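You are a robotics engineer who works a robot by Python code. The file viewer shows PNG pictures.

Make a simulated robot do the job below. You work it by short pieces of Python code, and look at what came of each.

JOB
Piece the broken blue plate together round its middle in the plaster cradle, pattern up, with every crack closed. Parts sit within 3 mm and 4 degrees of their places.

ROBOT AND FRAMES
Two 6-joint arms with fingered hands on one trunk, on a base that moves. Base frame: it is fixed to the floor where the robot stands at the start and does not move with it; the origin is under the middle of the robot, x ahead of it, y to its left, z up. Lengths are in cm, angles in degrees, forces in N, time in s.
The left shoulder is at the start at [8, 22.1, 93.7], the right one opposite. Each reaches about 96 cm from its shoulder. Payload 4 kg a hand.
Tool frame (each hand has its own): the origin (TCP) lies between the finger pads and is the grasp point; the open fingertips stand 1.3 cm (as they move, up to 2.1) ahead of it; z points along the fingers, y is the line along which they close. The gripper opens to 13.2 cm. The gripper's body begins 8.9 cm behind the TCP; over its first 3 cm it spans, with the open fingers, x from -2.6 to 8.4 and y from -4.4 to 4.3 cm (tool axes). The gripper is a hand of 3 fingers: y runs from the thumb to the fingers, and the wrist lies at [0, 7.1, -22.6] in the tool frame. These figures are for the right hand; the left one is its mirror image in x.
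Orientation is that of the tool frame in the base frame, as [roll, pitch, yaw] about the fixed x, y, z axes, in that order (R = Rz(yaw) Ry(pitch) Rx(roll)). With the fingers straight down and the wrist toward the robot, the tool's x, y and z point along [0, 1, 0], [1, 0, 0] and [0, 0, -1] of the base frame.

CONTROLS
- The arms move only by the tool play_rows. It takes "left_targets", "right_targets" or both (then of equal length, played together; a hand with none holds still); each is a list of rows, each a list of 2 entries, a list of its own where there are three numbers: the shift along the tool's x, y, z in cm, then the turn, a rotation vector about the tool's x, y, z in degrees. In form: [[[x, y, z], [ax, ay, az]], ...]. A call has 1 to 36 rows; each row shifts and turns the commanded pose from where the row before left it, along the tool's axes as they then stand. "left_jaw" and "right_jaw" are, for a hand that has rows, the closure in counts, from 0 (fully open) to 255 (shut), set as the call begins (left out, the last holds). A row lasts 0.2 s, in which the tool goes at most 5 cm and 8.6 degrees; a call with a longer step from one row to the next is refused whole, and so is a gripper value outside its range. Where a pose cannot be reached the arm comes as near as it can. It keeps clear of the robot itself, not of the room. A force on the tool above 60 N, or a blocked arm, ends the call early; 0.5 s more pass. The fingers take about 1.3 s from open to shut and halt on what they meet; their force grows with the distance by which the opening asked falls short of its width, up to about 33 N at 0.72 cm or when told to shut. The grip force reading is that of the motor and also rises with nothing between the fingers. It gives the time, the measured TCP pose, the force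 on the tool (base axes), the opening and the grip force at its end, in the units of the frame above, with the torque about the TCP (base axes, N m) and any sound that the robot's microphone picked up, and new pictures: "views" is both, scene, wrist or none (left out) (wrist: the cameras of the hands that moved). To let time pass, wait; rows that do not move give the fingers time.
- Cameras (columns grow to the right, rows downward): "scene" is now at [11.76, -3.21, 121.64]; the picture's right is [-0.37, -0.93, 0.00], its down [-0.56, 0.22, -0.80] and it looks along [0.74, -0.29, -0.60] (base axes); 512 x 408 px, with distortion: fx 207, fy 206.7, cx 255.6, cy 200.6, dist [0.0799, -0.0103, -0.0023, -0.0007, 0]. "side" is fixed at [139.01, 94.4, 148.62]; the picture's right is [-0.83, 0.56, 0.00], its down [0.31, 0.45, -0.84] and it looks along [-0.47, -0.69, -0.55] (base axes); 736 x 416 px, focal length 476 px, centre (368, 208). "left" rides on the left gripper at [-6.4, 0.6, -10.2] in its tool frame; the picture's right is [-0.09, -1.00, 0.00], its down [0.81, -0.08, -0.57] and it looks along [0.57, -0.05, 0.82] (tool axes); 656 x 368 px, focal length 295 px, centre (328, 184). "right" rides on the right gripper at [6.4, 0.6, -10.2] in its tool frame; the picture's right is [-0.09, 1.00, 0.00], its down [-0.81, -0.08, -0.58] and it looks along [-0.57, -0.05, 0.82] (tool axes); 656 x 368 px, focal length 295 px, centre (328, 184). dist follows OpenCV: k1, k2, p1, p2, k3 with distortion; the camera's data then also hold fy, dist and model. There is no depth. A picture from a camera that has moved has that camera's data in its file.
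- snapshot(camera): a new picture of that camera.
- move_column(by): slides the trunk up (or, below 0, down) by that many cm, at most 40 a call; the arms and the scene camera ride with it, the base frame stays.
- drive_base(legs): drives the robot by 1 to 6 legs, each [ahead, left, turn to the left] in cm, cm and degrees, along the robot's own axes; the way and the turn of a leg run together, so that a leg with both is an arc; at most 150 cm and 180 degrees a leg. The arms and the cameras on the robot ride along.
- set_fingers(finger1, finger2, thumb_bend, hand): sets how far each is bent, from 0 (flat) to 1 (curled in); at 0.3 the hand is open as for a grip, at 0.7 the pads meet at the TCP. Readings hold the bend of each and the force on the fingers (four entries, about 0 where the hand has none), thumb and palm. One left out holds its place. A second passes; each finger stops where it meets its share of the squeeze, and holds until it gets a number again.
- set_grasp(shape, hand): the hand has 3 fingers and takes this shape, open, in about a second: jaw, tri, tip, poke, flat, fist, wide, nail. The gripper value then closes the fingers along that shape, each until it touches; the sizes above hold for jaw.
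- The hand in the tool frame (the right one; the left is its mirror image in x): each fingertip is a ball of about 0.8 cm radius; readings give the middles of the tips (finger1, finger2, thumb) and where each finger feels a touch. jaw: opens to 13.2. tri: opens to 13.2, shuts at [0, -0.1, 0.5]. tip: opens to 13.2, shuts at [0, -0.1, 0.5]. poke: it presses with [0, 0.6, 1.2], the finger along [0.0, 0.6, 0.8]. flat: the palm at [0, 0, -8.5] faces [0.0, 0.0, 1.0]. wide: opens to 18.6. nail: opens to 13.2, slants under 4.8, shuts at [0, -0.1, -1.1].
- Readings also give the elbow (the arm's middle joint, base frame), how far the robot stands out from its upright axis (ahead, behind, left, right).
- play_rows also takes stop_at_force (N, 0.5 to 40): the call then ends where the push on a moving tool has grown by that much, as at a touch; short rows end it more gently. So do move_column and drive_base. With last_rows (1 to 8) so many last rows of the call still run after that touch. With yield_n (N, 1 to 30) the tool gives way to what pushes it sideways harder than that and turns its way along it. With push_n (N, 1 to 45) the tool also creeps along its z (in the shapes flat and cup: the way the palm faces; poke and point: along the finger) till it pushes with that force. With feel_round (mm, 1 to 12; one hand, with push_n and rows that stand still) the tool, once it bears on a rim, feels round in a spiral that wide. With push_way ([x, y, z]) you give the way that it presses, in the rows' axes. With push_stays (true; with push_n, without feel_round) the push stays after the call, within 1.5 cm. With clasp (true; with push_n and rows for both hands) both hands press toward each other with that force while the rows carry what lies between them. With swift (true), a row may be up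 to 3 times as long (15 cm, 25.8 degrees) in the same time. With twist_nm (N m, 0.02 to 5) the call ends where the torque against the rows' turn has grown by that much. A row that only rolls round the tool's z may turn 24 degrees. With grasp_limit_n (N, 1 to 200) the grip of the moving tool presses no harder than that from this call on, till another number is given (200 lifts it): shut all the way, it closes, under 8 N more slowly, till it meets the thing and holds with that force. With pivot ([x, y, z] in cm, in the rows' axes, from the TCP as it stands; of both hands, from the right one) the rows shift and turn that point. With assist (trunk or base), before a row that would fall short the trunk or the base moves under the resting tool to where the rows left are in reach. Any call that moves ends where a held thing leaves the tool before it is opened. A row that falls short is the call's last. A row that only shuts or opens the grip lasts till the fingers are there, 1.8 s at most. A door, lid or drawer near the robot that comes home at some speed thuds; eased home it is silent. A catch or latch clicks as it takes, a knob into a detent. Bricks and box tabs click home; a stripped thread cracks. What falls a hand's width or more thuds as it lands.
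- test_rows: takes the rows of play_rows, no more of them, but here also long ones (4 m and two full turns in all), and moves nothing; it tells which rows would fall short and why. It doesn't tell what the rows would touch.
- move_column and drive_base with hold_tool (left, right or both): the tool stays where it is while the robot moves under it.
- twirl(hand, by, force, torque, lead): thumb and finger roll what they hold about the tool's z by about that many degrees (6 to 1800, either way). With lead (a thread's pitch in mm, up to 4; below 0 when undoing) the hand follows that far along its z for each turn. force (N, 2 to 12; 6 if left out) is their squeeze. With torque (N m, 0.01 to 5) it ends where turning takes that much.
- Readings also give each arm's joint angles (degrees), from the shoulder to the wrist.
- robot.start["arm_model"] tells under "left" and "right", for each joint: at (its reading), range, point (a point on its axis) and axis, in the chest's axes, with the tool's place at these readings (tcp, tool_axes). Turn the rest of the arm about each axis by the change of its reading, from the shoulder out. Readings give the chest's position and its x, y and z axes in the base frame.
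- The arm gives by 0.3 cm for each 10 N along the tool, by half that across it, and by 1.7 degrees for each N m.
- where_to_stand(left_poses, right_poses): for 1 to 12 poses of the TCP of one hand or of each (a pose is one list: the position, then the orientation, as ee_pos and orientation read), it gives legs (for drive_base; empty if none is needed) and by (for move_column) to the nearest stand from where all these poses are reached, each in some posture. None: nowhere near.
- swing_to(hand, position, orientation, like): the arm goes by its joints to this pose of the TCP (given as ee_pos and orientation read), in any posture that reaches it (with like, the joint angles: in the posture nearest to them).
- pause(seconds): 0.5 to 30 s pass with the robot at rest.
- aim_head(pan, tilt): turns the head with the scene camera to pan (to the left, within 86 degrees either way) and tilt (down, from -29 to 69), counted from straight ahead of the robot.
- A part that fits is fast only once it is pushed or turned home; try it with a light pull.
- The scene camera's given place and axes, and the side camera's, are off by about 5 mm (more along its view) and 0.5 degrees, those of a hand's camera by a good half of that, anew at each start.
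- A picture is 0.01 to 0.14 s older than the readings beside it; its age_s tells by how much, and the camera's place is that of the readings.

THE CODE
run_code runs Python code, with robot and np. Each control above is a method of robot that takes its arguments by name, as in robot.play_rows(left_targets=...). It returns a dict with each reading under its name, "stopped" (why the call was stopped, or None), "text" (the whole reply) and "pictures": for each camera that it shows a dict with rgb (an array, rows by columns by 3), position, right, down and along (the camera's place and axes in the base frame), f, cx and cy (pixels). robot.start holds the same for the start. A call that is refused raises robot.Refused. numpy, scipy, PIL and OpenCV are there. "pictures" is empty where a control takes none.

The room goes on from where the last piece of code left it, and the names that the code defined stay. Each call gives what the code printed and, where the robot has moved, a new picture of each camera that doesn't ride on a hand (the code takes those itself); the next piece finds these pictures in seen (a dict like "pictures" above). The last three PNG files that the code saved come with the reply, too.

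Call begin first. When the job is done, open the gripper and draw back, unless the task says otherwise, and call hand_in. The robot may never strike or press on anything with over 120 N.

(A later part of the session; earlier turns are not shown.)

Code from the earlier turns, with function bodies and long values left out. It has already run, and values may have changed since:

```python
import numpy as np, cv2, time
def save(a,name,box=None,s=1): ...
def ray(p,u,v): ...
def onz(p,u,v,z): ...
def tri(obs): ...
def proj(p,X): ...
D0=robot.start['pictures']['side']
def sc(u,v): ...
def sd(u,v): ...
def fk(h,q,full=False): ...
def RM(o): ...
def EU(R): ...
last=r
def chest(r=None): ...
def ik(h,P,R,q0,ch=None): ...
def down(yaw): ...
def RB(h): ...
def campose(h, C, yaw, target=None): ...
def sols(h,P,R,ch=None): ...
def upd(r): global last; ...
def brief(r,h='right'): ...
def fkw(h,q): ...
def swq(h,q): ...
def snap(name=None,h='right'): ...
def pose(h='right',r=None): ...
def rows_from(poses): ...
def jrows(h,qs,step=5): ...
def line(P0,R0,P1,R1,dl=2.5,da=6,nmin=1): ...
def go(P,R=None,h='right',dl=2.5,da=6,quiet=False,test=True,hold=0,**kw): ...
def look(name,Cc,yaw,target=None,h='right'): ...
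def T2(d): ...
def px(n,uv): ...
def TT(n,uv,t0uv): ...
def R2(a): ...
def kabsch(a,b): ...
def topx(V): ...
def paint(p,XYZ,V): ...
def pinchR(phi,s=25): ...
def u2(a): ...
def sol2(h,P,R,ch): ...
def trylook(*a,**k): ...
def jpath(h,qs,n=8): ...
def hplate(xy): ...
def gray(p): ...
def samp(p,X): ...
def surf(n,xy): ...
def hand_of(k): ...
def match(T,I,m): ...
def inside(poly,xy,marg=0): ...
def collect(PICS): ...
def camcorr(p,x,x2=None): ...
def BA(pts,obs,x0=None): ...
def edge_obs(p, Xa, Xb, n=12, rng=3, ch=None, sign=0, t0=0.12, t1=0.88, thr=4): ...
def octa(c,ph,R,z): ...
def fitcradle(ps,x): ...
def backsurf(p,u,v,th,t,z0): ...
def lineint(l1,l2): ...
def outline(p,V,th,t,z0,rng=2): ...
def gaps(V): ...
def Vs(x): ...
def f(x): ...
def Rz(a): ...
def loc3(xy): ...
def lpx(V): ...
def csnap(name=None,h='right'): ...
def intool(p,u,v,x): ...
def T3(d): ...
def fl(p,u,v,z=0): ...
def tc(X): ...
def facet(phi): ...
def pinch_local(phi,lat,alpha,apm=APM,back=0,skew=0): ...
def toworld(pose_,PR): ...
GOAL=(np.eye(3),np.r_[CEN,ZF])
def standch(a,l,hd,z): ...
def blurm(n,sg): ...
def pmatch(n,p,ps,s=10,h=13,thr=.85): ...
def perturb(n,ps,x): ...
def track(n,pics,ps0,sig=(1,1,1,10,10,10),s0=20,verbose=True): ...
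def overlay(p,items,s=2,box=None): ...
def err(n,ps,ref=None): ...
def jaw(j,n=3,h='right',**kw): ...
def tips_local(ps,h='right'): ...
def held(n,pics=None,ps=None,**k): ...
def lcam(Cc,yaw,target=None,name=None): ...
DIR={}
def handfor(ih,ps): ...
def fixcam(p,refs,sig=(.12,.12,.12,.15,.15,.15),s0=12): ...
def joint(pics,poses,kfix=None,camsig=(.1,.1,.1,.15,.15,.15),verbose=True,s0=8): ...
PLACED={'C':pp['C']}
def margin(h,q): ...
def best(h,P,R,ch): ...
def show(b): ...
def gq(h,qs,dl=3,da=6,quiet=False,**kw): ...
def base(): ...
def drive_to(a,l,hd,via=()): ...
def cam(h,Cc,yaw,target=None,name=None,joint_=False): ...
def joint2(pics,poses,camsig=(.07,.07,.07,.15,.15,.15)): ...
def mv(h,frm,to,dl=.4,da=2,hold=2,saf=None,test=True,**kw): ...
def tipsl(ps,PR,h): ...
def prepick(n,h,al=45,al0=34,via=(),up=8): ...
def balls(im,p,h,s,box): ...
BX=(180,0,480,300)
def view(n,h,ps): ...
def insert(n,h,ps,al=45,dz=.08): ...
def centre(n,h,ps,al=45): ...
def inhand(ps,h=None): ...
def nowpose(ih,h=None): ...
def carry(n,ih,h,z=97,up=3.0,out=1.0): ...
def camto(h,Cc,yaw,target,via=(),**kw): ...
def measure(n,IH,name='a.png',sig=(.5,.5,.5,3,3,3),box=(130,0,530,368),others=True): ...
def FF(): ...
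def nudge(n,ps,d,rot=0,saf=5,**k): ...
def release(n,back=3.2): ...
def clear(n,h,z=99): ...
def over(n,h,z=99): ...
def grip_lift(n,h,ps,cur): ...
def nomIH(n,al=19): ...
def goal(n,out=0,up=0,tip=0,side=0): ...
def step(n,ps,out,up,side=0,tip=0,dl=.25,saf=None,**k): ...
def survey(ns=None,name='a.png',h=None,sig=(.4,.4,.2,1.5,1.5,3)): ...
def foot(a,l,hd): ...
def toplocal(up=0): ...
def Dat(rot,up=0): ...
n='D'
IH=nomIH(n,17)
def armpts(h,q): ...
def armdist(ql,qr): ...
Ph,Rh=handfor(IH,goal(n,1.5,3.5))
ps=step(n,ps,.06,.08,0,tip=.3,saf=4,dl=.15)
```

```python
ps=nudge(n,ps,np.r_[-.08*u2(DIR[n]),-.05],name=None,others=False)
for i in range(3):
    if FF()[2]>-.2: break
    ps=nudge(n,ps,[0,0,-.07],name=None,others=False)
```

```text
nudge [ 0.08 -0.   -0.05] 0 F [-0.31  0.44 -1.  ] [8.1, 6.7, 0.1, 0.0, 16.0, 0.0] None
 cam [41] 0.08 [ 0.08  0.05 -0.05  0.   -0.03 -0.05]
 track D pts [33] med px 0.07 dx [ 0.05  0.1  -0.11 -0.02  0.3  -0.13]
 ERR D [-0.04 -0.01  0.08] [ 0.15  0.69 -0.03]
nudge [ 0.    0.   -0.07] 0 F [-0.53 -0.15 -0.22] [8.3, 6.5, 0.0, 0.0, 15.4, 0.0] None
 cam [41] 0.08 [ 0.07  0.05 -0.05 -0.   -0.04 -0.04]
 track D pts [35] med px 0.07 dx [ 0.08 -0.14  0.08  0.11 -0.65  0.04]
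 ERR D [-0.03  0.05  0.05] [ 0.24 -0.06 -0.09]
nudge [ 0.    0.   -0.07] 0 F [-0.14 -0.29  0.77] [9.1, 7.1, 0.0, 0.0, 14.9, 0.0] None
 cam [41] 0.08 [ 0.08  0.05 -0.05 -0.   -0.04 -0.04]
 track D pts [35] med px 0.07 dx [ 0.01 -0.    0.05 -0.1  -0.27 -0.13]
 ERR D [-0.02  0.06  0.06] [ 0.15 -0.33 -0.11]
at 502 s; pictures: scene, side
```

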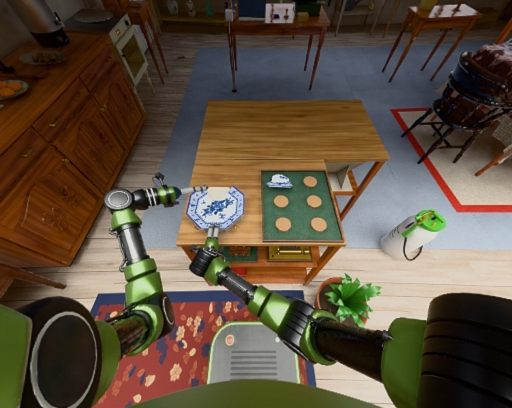

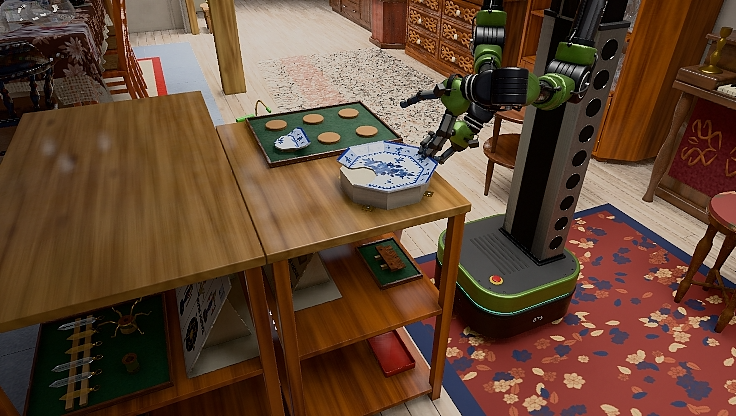

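```python
release(n)
PLACED['D']=ps;survey(sig=(.4,.4,.06,.5,.5,3))
```

```text
jaw 238 0.64 0.0 [[1.12, 0.82, 0.48], [-1.23, 0.86, 0.36], [-0.03, -1.18, 0.45]] [0.2, 0.1, 0.1, 0.1, 0.7, 0.1] [0.4, 0.6, -0.6] None
jaw 226 1.56 0.1 [[1.16, 1.45, 0.49], [-1.16, 1.53, 0.51], [-0.01, -1.59, 0.41]] [0.0, 0.0, 0.1, 0.0, 0.1, 0.0] [0.2, -0.1, 1.1] None
 cam [41] 0.08 [ 0.08  0.06 -0.04 -0.01 -0.04 -0.04]
   C radial 0.06 side -0.03 z 0.04 rot [-0.16  0.87 -0.39]
   B radial 0.09 side -0.01 z 0.06 rot [ 0.56 -0.08  0.23]
   F radial 0.06 side 0.01 z 0.03 rot [0.73 0.22 0.1 ]
   E radial 0.07 side -0.02 z -0.06 rot [0.09 0.64 0.09]
   D radial 0.02 side -0.06 z 0.06 rot [ 0.44  0.37 -0.11]
at 506 s; pictures: scene, side, a.png
```

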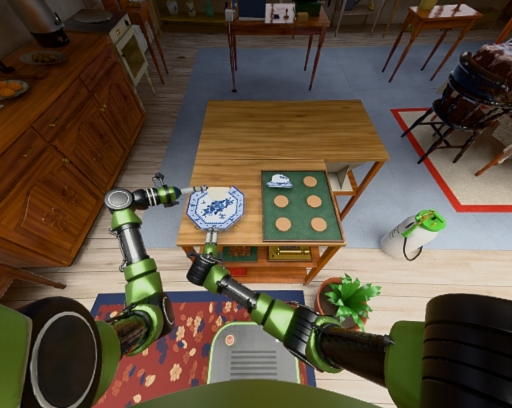

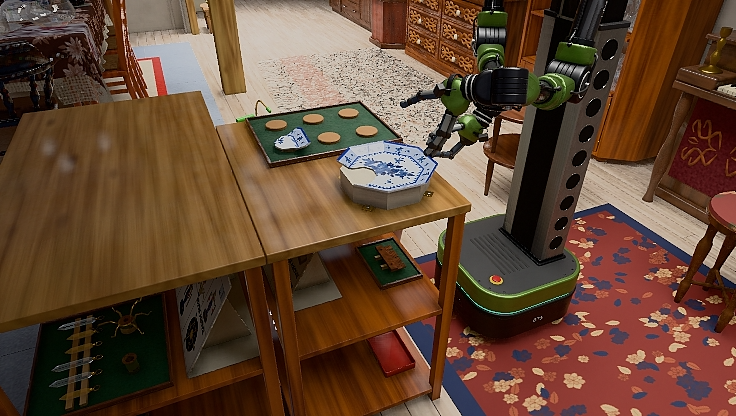

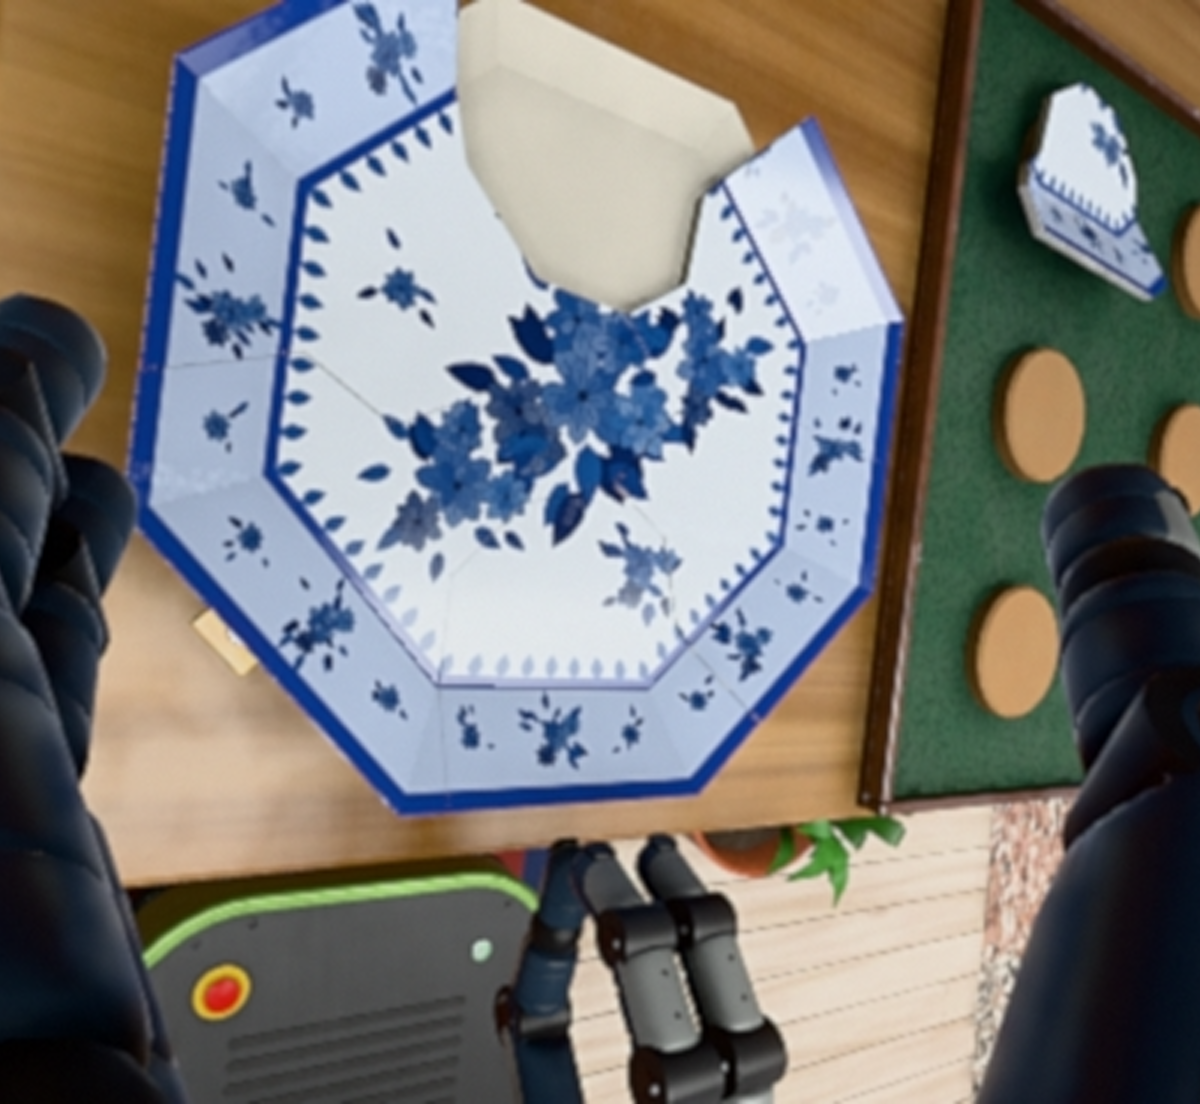

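```python
P,R=pose();go(P+[-3,0,5],R,dl=1,quiet=True);go([58,-18,106],pinchR(185,17),dl=2,da=4)
for nm,uv in [('round table leg',(487,195)),('desk leg',(645,200)),('stool leg',(678,301)),('stool leg2',(722,303)),('rug corner',(610,204))]:
    X=onz(D0,*uv,0);print(nm,X.round(),tc(X))
IHA=nomIH('A',17);res=[]
for hd in (-90,-75,-60):
  l=34.7+6-foot(0,0,hd)[:,1].min()
  for a in (55,62,70,78):
    for z in (132,140):
        ch=standch(a,l,hd,z);bs=[best('left',*handfor(IHA,goal('A',o,u)),ch) for o,u in ((0,0),(3,0),(1,9))];mg=min(min(b[1] for b in bs),min(b[0][3] for b in bs)-25)
        res.append((round(mg),hd,a,round(l,1),z,[show(b) for b in bs]))
for r_ in sorted(res,key=lambda r:-r[0])[:8]: print(r_)
```

```text
t 511.3 stopped None | pos [57.91, -18.29, 106.04] [106.7, -0.3, 94.9] F [0.2, -0.4, 0.8] w 1.63 gf 0.0 q [-18.6, -10.5, 0.0, 128.9, -1.4, -85.1, 2.8]
round table leg [-54. -64.   0.] [-41.5 -72.9]
desk leg [-126.   -8.    0.] [-122.6  -31.4]
stool leg [-59.  45.   0.] [-65.9  33.9]
stool leg2 [-73.  57.   0.] [-82.4  42.5]
rug corner [-105.  -17.    0.] [-100.5  -36.3]
(14, -60, 78, np.float64(73.0), 140, [[-29, 38, 39, 34, -80, -98], [-26, 38, 40, 33, -82, -100], [-28, 34, 61, 33, -96, -89]])
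(12, -75, 78, np.float64(70.5), 140, [[-14, 19, 70, 33, -90, -92], [-10, 19, 70, 33, -92, -94], [-12, 19, 85, 34, -103, -84]])
(9, -60, 78, np.float64(73.0), 132, [[-29, 34, 59, 33, -94, -89], [-26, 34, 60, 33, -96, -91], [-28, 36, 72, 35, -106, -82]])
(7, -75, 70, np.float64(70.5), 140, [[-5, 21, 68, 33, -95, -100], [-1, 21, 67, 32, -96, -103], [-3, 21, 83, 34, -108, -92]])
(7, -60, 70, np.float64(73.0), 140, [[-21, 41, 35, 33, -83, -106], [-18, 42, 32, 33, -83, -109], [-20, 36, 58, 33, -99, -96]])
(6, -90, 78, np.float64(66.7), 140, [[4, 3, 91, 33, -96, -91], [8, 3, 91, 33, -98, -94], [5, 4, 105, 35, -109, -83]])
(6, -60, 70, np.float64(73.0), 132, [[-21, 36, 57, 33, -97, -96], [-18, 37, 55, 33, -98, -99], [-20, 37, 70, 35, -109, -89]])
(4, -75, 62, np.float64(70.5), 140, [[4, 24, 62, 31, -97, -108], [7, 26, 59, 31, -98, -111], [5, 24, 77, 33, -111, -101]])
at 511 s; pictures: scene, side
```

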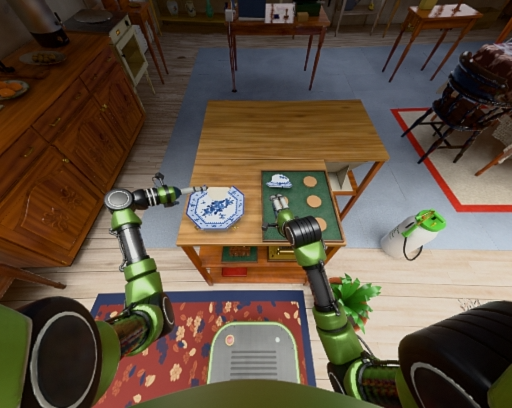

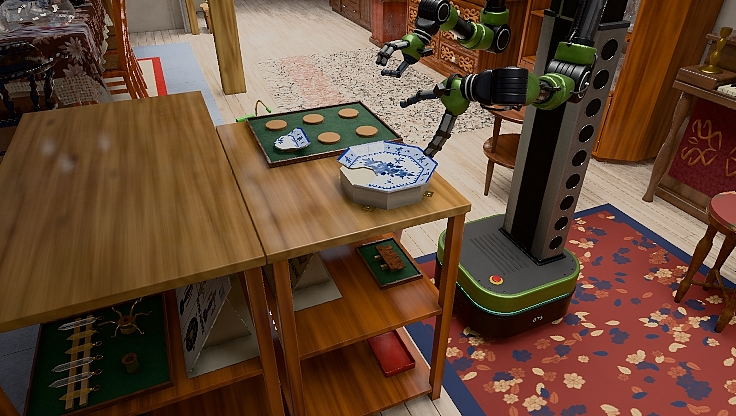

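```python
n='A';H='left';K='right'
gq('right',[np.array([60,-2,0,122,0,-88,0.])])
jaw(226,n=5,h='left');P,R=pose('left');go(P+[0,0,6],R,'left',quiet=True)
go([66,0,108],pinchR(160,18),'left',dl=2,da=5)
upd(robot.move_column(by=-4))
drive_to(21,0,0)
brief(last,'left')
over(n,'left',z=100)
psp=prepick(n,'left')
```

```text
t 517.1 stopped None | pos [27.41, -74.26, 106.8] [107.9, 0.2, 19.1] F [0.1, 0.2, 0.7] w 1.63 gf 0.0 q [59.8, -1.9, 0.0, 122.4, -0.3, -88.4, 0.3]
jaw 226 1.39 0.0 [[-1.26, 1.49, 0.46], [1.19, 1.62, 0.6], [0.02, -1.58, 0.35]] [0.0, 0.1, 0.0, 0.0, 0.0, 0.0] [0.2, 0.7, -0.3] None
t 526.7 stopped None | pos [65.83, -0.11, 107.94] [107.7, 0.0, 69.9] F [-0.1, -0.2, 0.3] w 1.4 gf 0.1 q [-12.4, -3.3, 0.0, 125.9, -1.6, -90.2, 2.5]
[[15.0, -0.5, 0.0]]
base [ 20.6   -4.14 -10.6 ] [21.  -0.3] -0.03298532095019269 None
t 530.0 stopped None | pos [80.62, -3.44, 103.91] [107.5, 0.0, 69.8] F [0.7, 0.0, 0.9] w 1.4 gf 0.2 q [-12.5, -3.5, 0.0, 126.0, -1.6, -90.2, 2.6]
t 533.4 stopped None | pos [77.59, -27.7, 99.99] [112.3, -0.1, 76.2] F [-0.6, -0.3, 0.9] w 1.4 gf 0.1 q [-44.6, 17.4, 0.0, 95.5, -18.1, -91.3, 37.6]
path min z 95.13026361115304
t 534.4 stopped None | pos [77.92, -27.63, 95.34] [123.9, 0.4, 76.3] F [-0.4, -0.7, -0.2] w 1.4 gf 0.1 q [-41.6, 21.1, 0.0, 88.0, -9.7, -95.9, 36.6]
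t 536.6 stopped None | pos [77.88, -27.71, 87.57] [135.3, -0.2, 76.5] F [0.6, 0.0, -0.3] w 1.4 gf 0.0 q [-39.3, 25.1, 0.0, 73.0, -3.0, -94.1, 36.1]
 track A pts [27] med px 0.11 dx [ 0.1   0.18 -0.07 -0.08  0.07 -0.07]
1.4
at 537 s; pictures: scene, side, a.png
```

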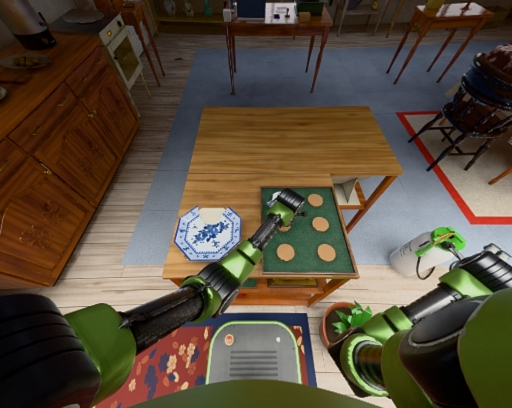

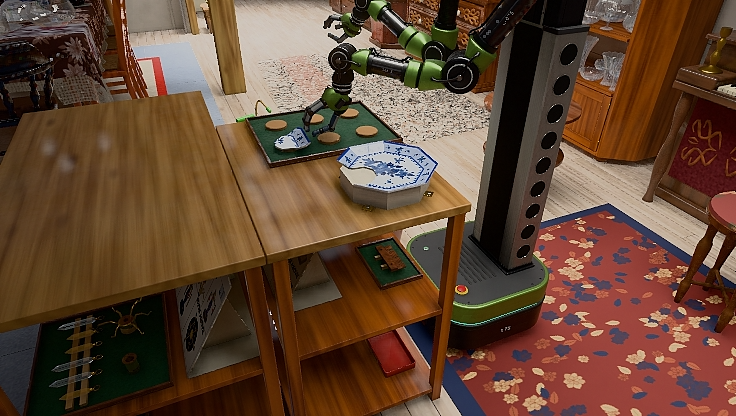

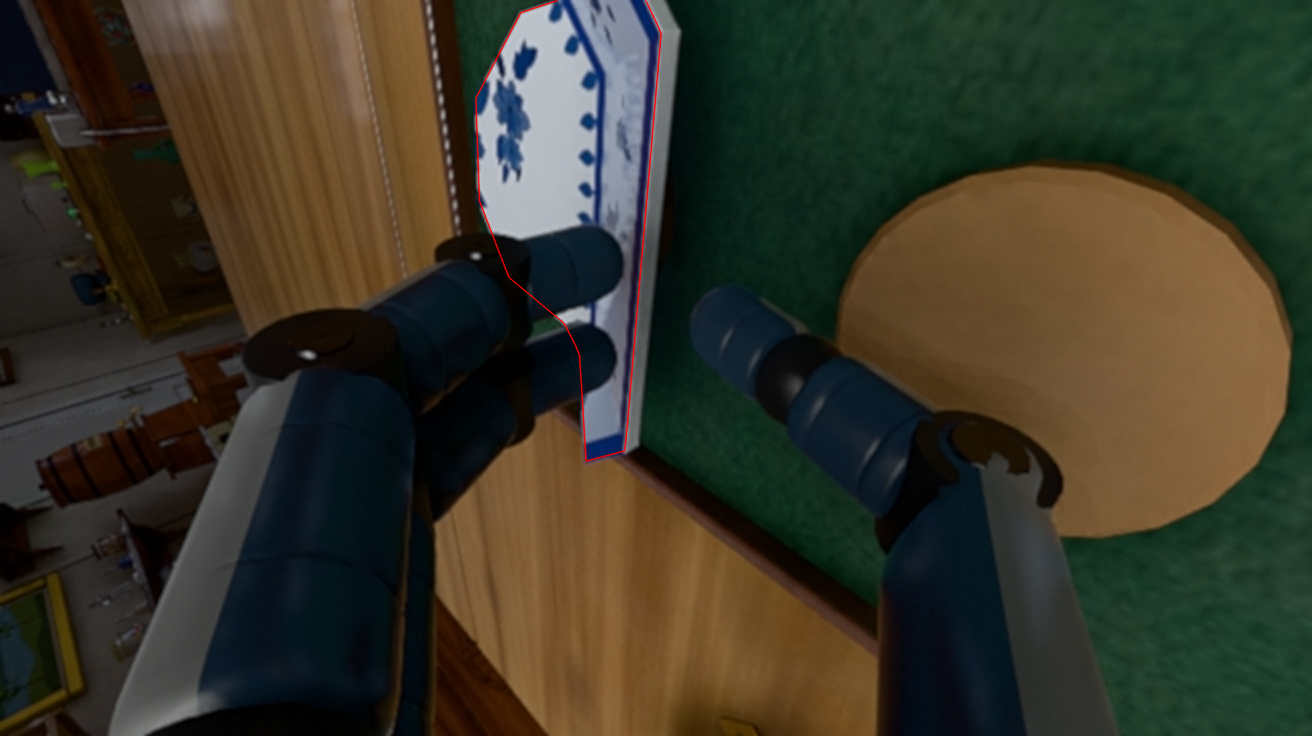

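```python
cur=insert(n,'left',psp,dz=.15)
psp,cur=centre(n,'left',psp)
```

```text
mv [78.14, -27.75, 87.16] F [-0.02, 0.19, 0.17] fing [0.0, 0.0, 0.1, 0.0, 0.0, 0.0] None
 tips ap [13.23 13.05 15.49] off [ 1.63  1.71 -1.24]
 mv [79.26, -28.01, 86.53] F [0.29, 0.06, 0.21] fing [0.1, 0.1, 0.1, 0.0, 0.1, 0.1] None
 tips ap [12.08 11.9  14.34] off [ 1.58  1.66 -1.29]
 mv [80.53, -28.25, 85.99] F [0.69, 0.11, 0.58] fing [0.0, 0.0, 0.1, 0.1, 0.0, 0.0] None
 tips ap [10.79 10.61 13.05] off [ 1.67  1.76 -1.2 ]
 track A pts [27] med px 0.12 dx [-0.08 -0.16 -0.05  0.05  0.09  0.02]
 tips ap [10.75 10.57 13.01] off [ 1.73  1.82 -1.14]
 centre by [-0.14 -0.08 -0.15]
 mv [80.39, -28.27, 85.82] F [0.03, 0.07, 0.03] fing [0.0, 0.1, 0.0, 0.0, 0.0, 0.0] None
at 542 s; pictures: scene, side, a.png
```

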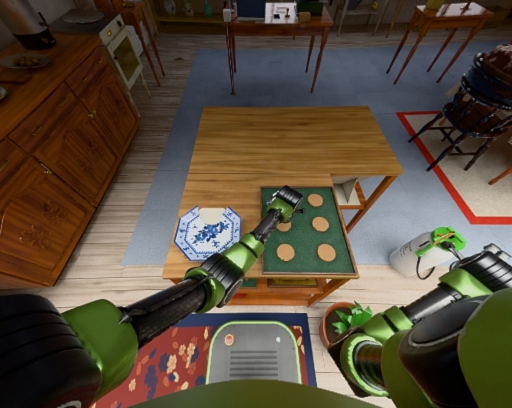

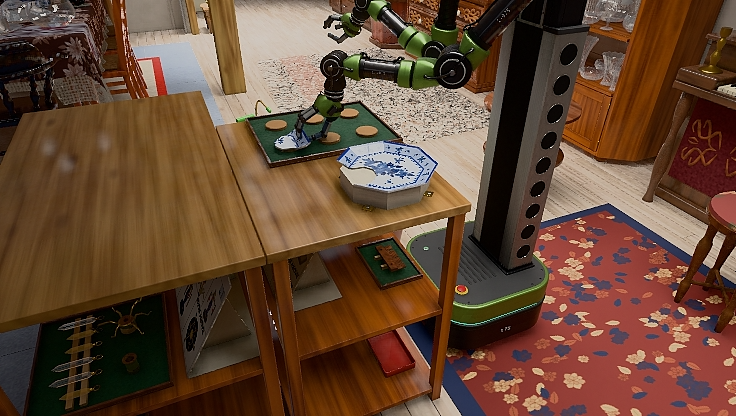

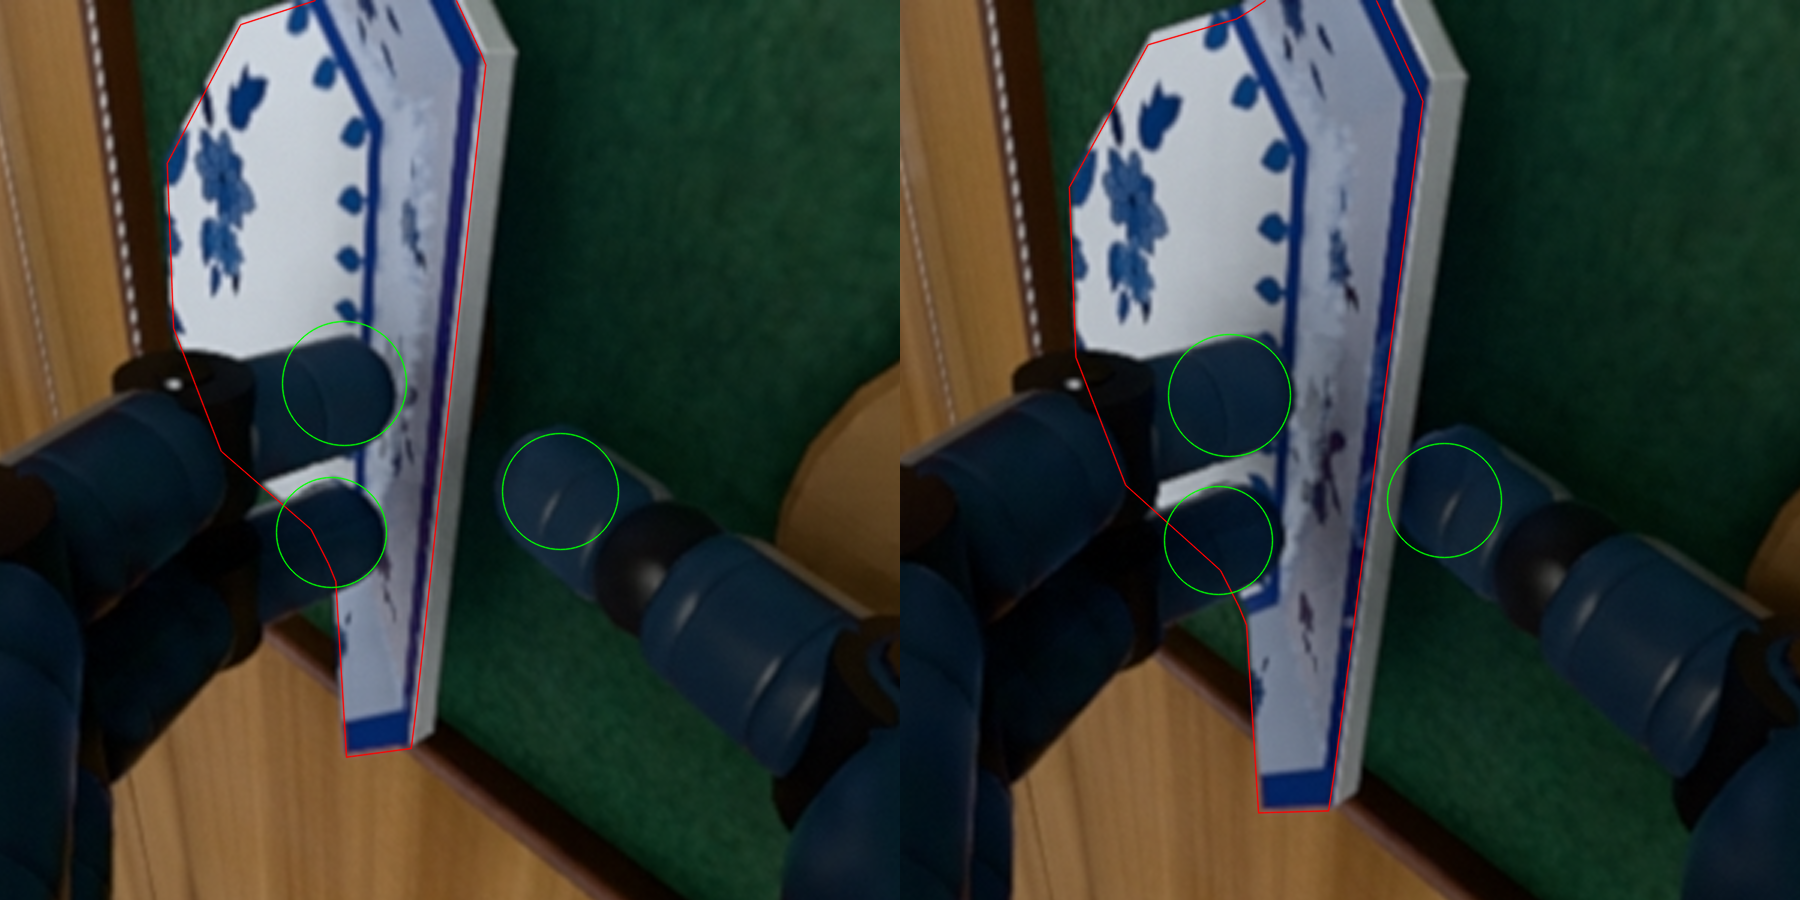

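```python
IH=grip_lift(n,'left',psp,cur);brief(last,'left')
```

```text
jaw 255 0.37 7.4 [[-1.18, 0.9, 0.46], [1.22, 0.91, 0.52], [-0.01, -0.96, 0.39]] [3.1, 4.1, 0.0, 0.1, 5.6, 0.0] [1.6, -0.1, 1.9] None
[[-1.14, 0.34, 0.67], [1.25, 0.43, 0.69], [0.05, -0.43, 0.07]]
 mv [80.24, -28.21, 86.65] F [-0.12, 0.11, -0.81] fing [3.9, 4.1, 0.1, 0.0, 8.5, 0.0] None
 mv [80.16, -28.3, 87.98] F [-0.09, 0.45, -1.17] fing [7.1, 7.7, 0.0, 0.1, 15.8, 0.1] None
 mv [80.22, -28.28, 89.41] F [-0.02, -0.07, -1.08] fing [7.2, 7.6, 0.0, 0.1, 15.8, 0.0] None
[[-1.2, 0.33, 0.31], [1.04, 0.36, 0.41], [-0.03, -0.23, 0.37]] 0.26
t 548.3 stopped None | pos [80.22, -28.28, 89.41] [108.8, 0.4, 76.0] F [0.4, -0.3, -1.5] w 0.26 gf 15.8 q [-43.1, 17.0, 0.0, 76.5, -20.4, -69.5, 43.0]
at 548 s; pictures: scene, side, a.png
```

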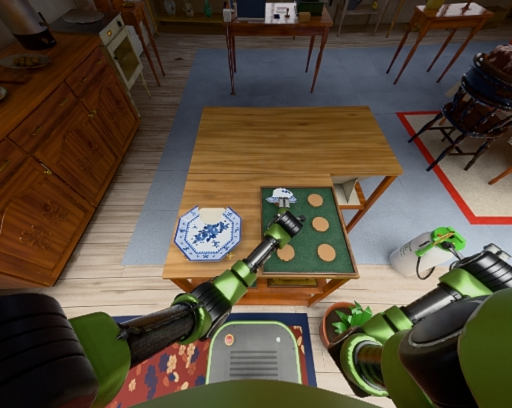

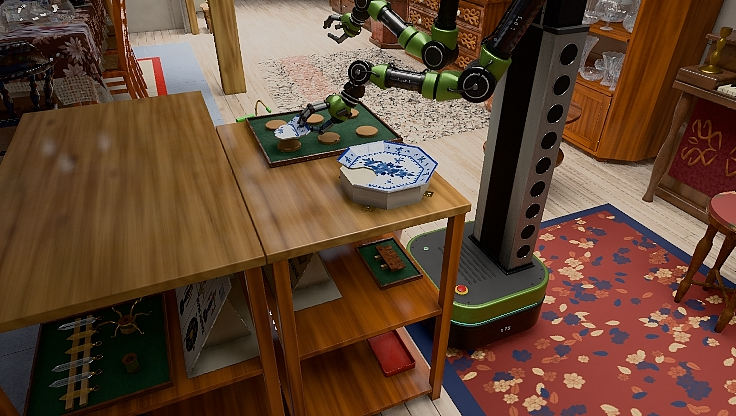

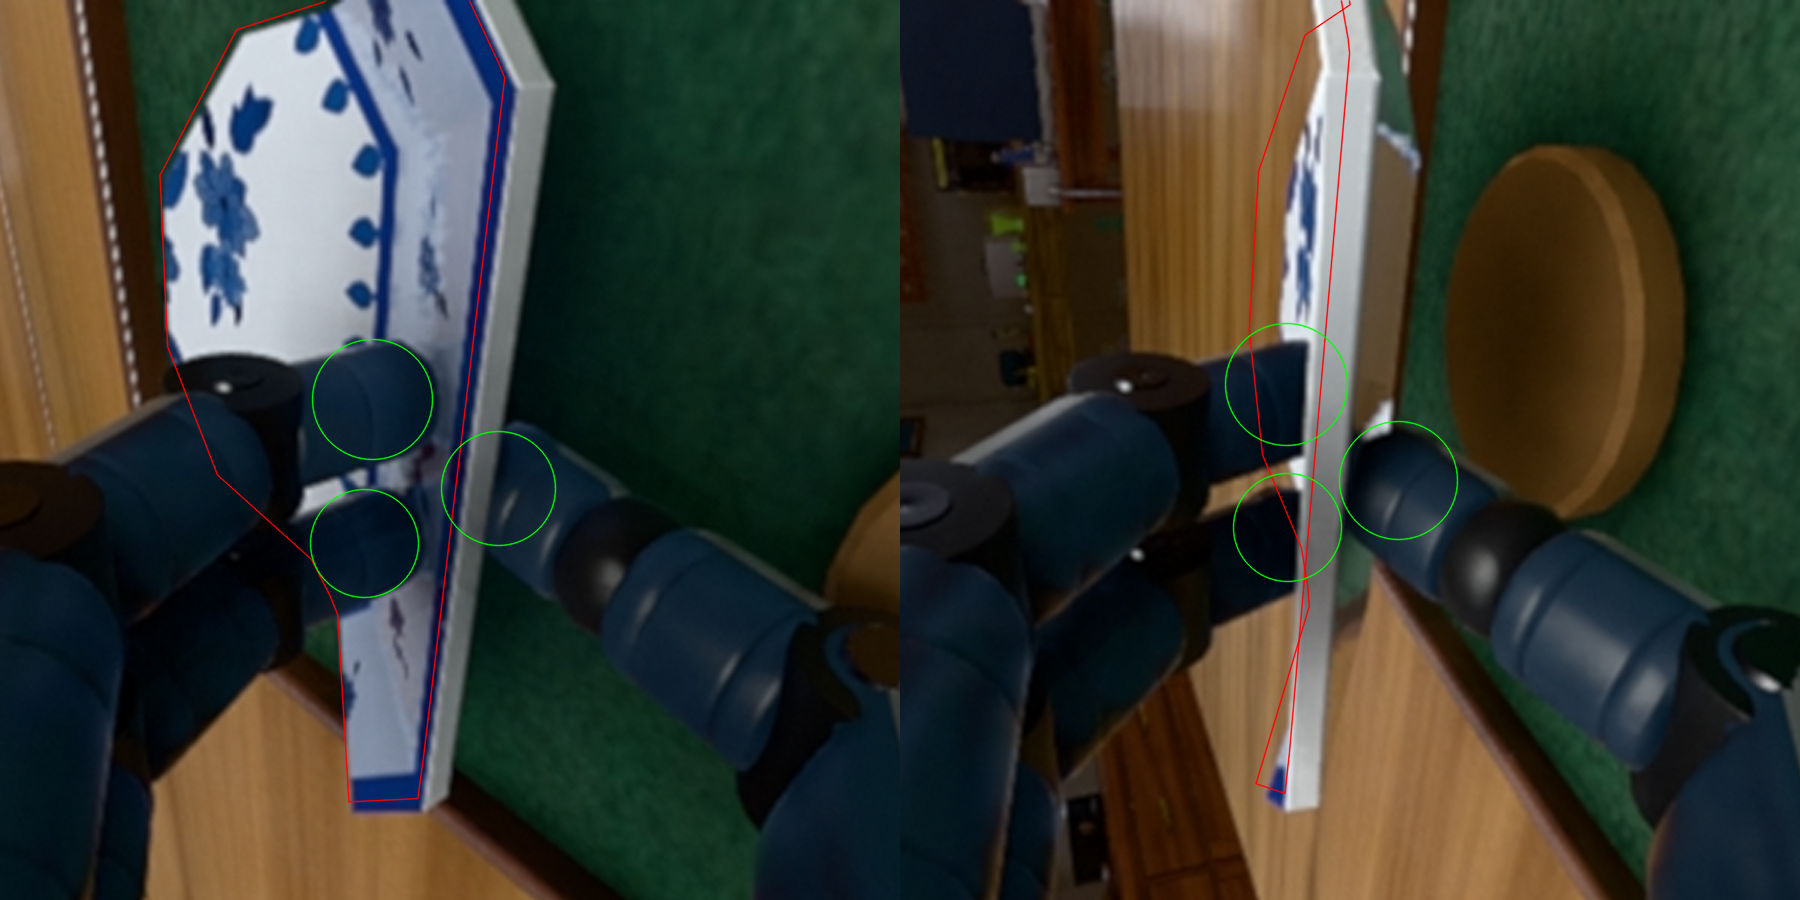

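```python
IH=nomIH(n,16.5)
P,R=pose('left');go([P[0],P[1],101],R,'left',dl=1,quiet=True)
go([82,4,102],pinchR(145,16.5),'left',dl=1.5,da=3)
gq('right',[np.array([8,0,0,124,0,-88,0.])])
pA=csnap(None,'left')
drive_to(14,84,0,via=[(14,0,0)])
brief(last,'left');print(last['left_finger forces'])
save(np.hstack([overlay(pA,[],2,BX),overlay(csnap(None,'left'),[],2,BX)]),'a.png')
```

```text
t 556.3 stopped None | pos [81.97, 4.0, 102.0] [106.4, -0.1, 55.5] F [0.4, 0.2, -1.0] w 0.15 gf 16.5 q [9.2, -3.9, 0.0, 122.3, 17.5, -89.3, -28.7]
t 560.3 stopped None | pos [75.98, -44.79, 106.08] [104.2, 0.1, 71.0] F [-0.4, -0.3, -0.7] w 1.63 gf 0.0 q [8.0, 0.0, 0.0, 124.2, -0.2, -88.3, 0.2]
[[-7.0, 0.3, 0.0], [-0.0, 84.0, 0.0]]
base [ 29.52  80.25 -10.9 ] [14.3 84.3] -0.3329853209501934 None
t 565.7 stopped None | pos [91.13, 88.22, 101.94] [106.4, 0.1, 54.8] F [-0.5, 0.0, -1.7] w 0.15 gf 16.0 q [9.5, -3.9, 0.0, 122.3, 18.0, -89.3, -29.2]
[7.0, 7.2, 0.1, 0.1, 15.4, 0.1]
at 566 s; pictures: scene, side, a.png
```

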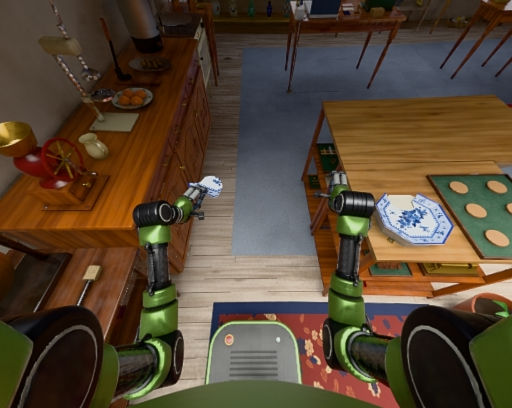

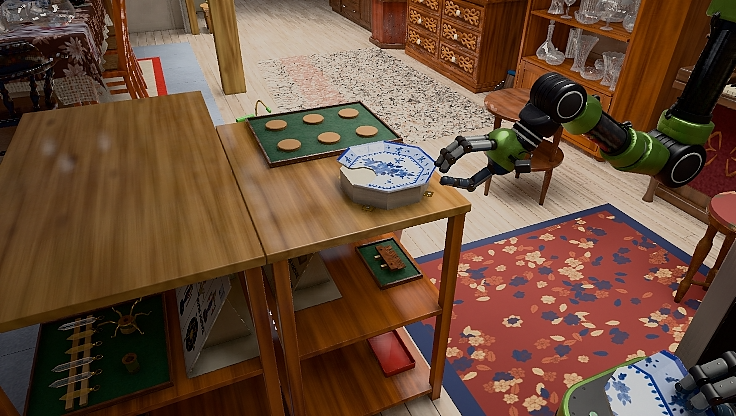

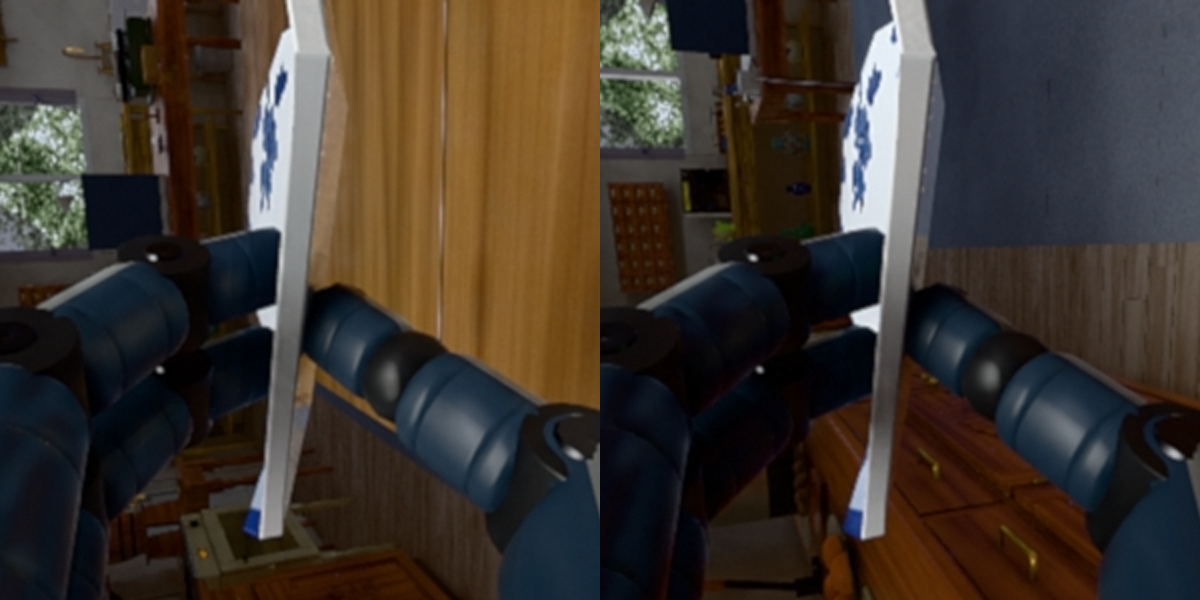

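```python
print(foot(80,71,-80)[:,1].min())
drive_to(80,84,-80,via=[(42,84,-80)])
drive_to(80,71,-80)
brief(last,'left');brief(last);print(last['left_finger forces'])
qh,mg=best('left',*handfor(IH,goal('A',1.5,3.5)),chest());print(qh,mg)
for Cc in [(68,6,113),(70,10,113)]:
  for yaw in (-135,-120,-105,-90):
    P_,R_=campose('right',np.array(Cc,float),yaw,(76,4,87));b=best('right',P_,R_,chest());print(Cc,yaw,P_,show(b),armdist(qh,b[0]).round(1))
```

```text
42.388376244051145
[[27.7, -0.1, 0.0], [0.0, 0.0, -79.7], [6.6, 37.4, 0.0]]
base [ 93.52  67.58 -91.4 ] [79.5 83.6] -80.8329853209502 None
[[12.5, -1.6, 0.0], [0.0, 0.0, 0.8]]
base [ 91.97  55.05 -90.6 ] [80.3 71. ] -80.03298532095019 None
t 575.9 stopped None | pos [111.16, -3.87, 101.95] [106.3, 0.1, -24.7] F [0.1, -1.8, -1.1] w 0.32 gf 15.8 q [9.5, -3.8, 0.0, 122.6, 18.0, -89.8, -29.0]
t 575.9 stopped None | pos [61.94, -6.54, 105.95] [104.2, 0.1, -8.7] F [0.6, 0.2, -0.2] w 1.63 gf 0.0 q [8.0, 0.1, 0.0, 124.6, -0.1, -88.8, 0.2]
[7.1, 7.3, 0.1, 0.0, 15.7, 0.1]
[ -9.09  16.87   0.    79.74  33.76 -96.19 -87.13] 18.80684944106703
(68, 6, 113) -135 [ 71.     4.76 101.5 ] [-4, -7, 136, 11, -74, 140] 18.7
(68, 6, 113) -120 [ 71.1    4.64 101.54] [3, -9, 136, 28, -74, 122] 18.7
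(68, 6, 113) -105 [ 71.22   4.55 101.59] [10, -10, 135, 44, -79, 104] 18.6
(68, 6, 113) -90 [ 71.37   4.5  101.64] [16, -8, 132, 57, -88, 88] 18.5
(70, 10, 113) -135 [ 72.09   7.03 101.62] [-12, -16, 140, -1, -61, 145] 18.3
(70, 10, 113) -120 [ 72.2    6.91 101.67] [-4, -19, 140, 20, -59, 121] 18.3
(70, 10, 113) -105 [ 72.33   6.82 101.72] [5, -20, 139, 41, -66, 96] 18.2
(70, 10, 113) -90 [ 72.49   6.77 101.77] [14, -17, 137, 55, -79, 77] 18.0
at 576 s; pictures: scene, side
```

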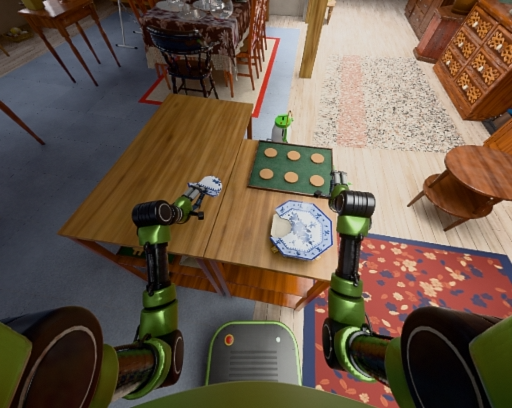

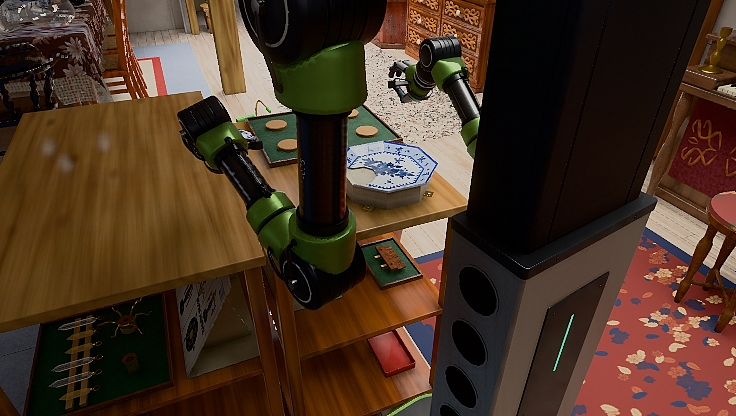

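```python
camto('right',(69,4,114),-125,(75.5,4,87));jaw(0,n=5,h='right')
q=fixcam(csnap(None,'right'),[('M',GOAL)],sig=(1,1,.3,.2,.2,1),s0=30)
q=survey(sig=(.4,.4,.06,.5,.5,3))
```

```text
path min z 102.29687143591241
t 582.5 stopped None | pos [71.42, 3.47, 102.48] [-171.7, -26.5, -133.2] F [-0.7, -0.2, 0.0] w 1.63 gf 0.2 q [-1.4, -3.7, 0.0, 134.9, 19.5, -80.7, 128.0]
jaw 0 13.14 0.0 [[1.24, 7.42, 0.53], [-1.15, 7.36, 0.49], [0.02, -7.49, 0.36]] [0.1, 0.0, 0.1, 0.1, 0.0, 0.0] [0.4, 0.2, -0.7] None
 cam [41] 0.04 [ 0.05  0.14  0.06  0.   -0.01  0.  ]
 cam [41] 0.04 [ 0.04  0.12  0.05  0.04 -0.03  0.01]
   C radial 0.09 side -0.02 z 0.01 rot [-0.04  0.76 -0.29]
   B radial 0.08 side -0.01 z 0.07 rot [0.54 0.73 0.26]
   F radial 0.07 side 0.02 z -0.02 rot [0.88 0.27 0.13]
   E radial 0.06 side -0.01 z -0.03 rot [0.06 0.23 0.03]
   D radial 0.02 side -0.05 z 0.03 rot [ 0.37  0.35 -0.08]
at 585 s; pictures: scene, side, a.png
```

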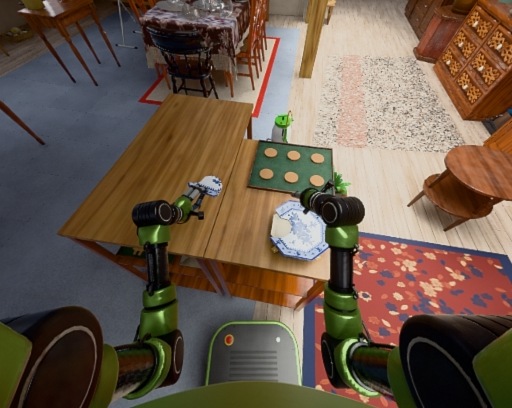

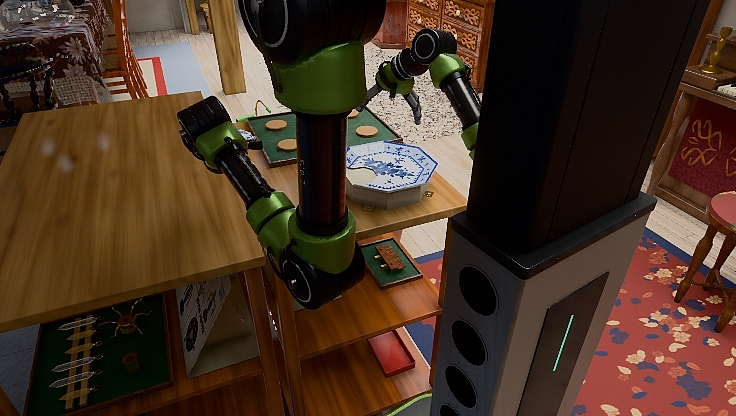

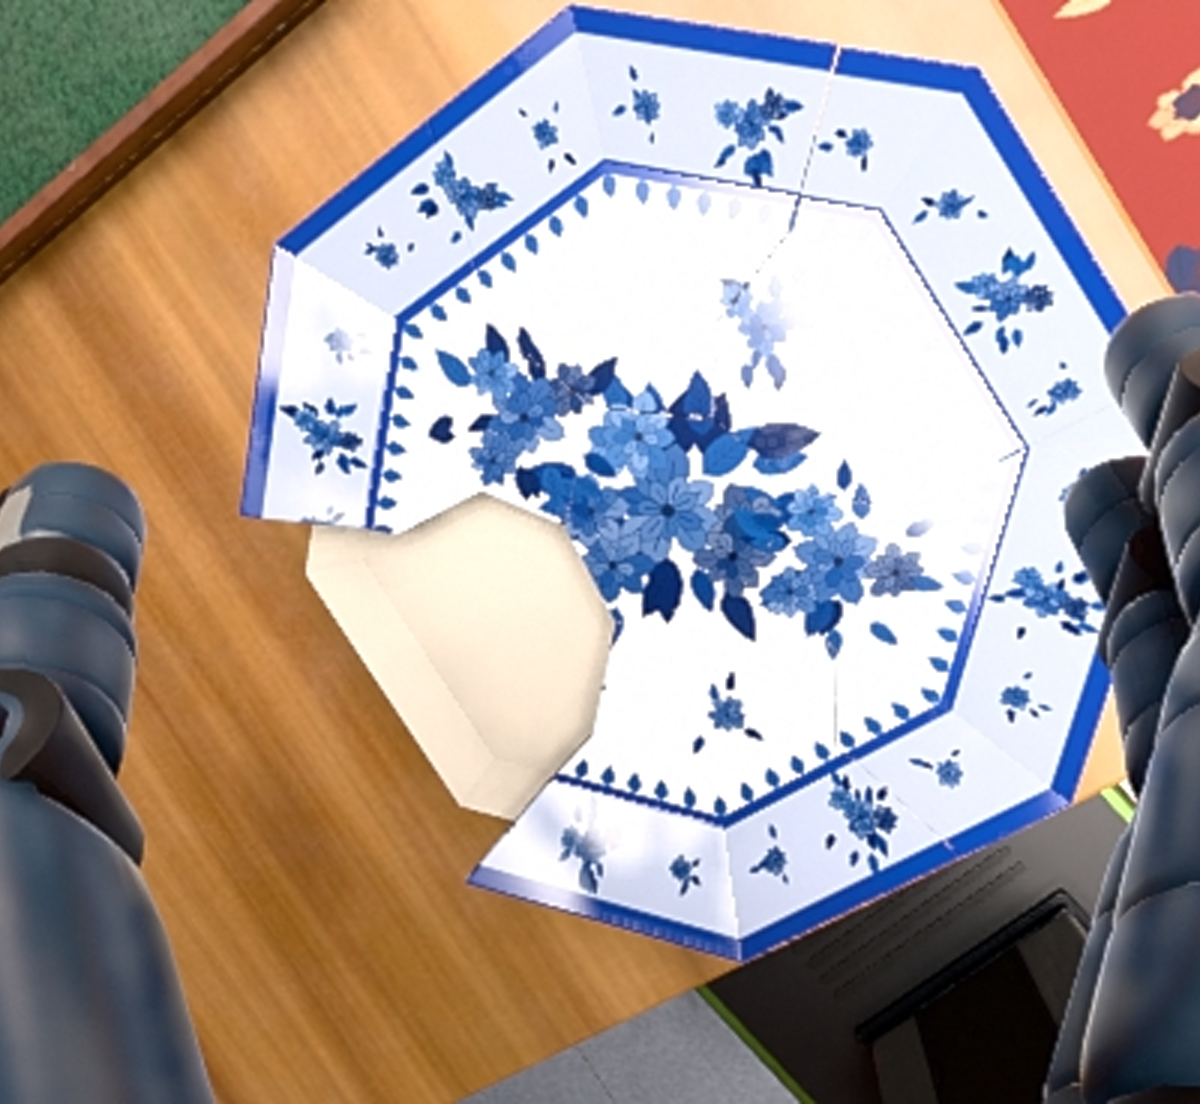

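```python
for m in PLACED: PLACED[m]=perturb(m,GOAL,np.r_[err(m,PLACED[m])[0][:2],.02,0,0,err(m,PLACED[m])[1][2]])
Ph,Rh=handfor(IH,goal(n,1.5,3.5))
go([Ph[0]+8,Ph[1]-1,96],Rh,'left',dl=1.5,da=3)
go(Ph,Rh,'left',dl=.7,hold=3)
ps=measure(n,IH,sig=(.7,.7,.7,6,6,4))
```

```text
t 591.2 stopped None | pos [94.55, 1.32, 96.03] [106.5, 0.2, -100.4] F [-0.2, -0.4, -0.9] w 0.29 gf 15.9 q [0.1, 17.2, 0.0, 86.7, 34.6, -107.1, -90.4]
t 594.6 stopped None | pos [86.51, 2.47, 91.56] [106.5, -0.2, -100.8] F [-0.4, -0.4, -1.1] w 0.29 gf 15.4 q [-9.3, 16.3, 0.0, 80.5, 33.6, -96.0, -87.3]
 cam [41] 0.03 [ 0.05  0.11  0.05  0.05 -0.02  0.01]
 track A pts [37] med px 0.08 dx [ 0.18 -0.01 -0.11  0.38  0.1  -0.45]
 ERR A [1.55 0.01 3.45] [ 0.19  0.13 -0.68]
   placed C [-0.07 -0.07 -0.01] [ 0.02  0.02 -0.15]
   placed B [-0.03  0.07  0.05] [0.01 0.02 0.17]
   placed F [0.03 0.06 0.  ] [ 0.03  0.02 -0.03]
   placed E [ 0.01 -0.05 -0.  ] [0.   0.01 0.07]
   placed D [-0.02  0.05  0.02] [ 0.    0.   -0.02]
at 595 s; pictures: scene, side, a.png
```

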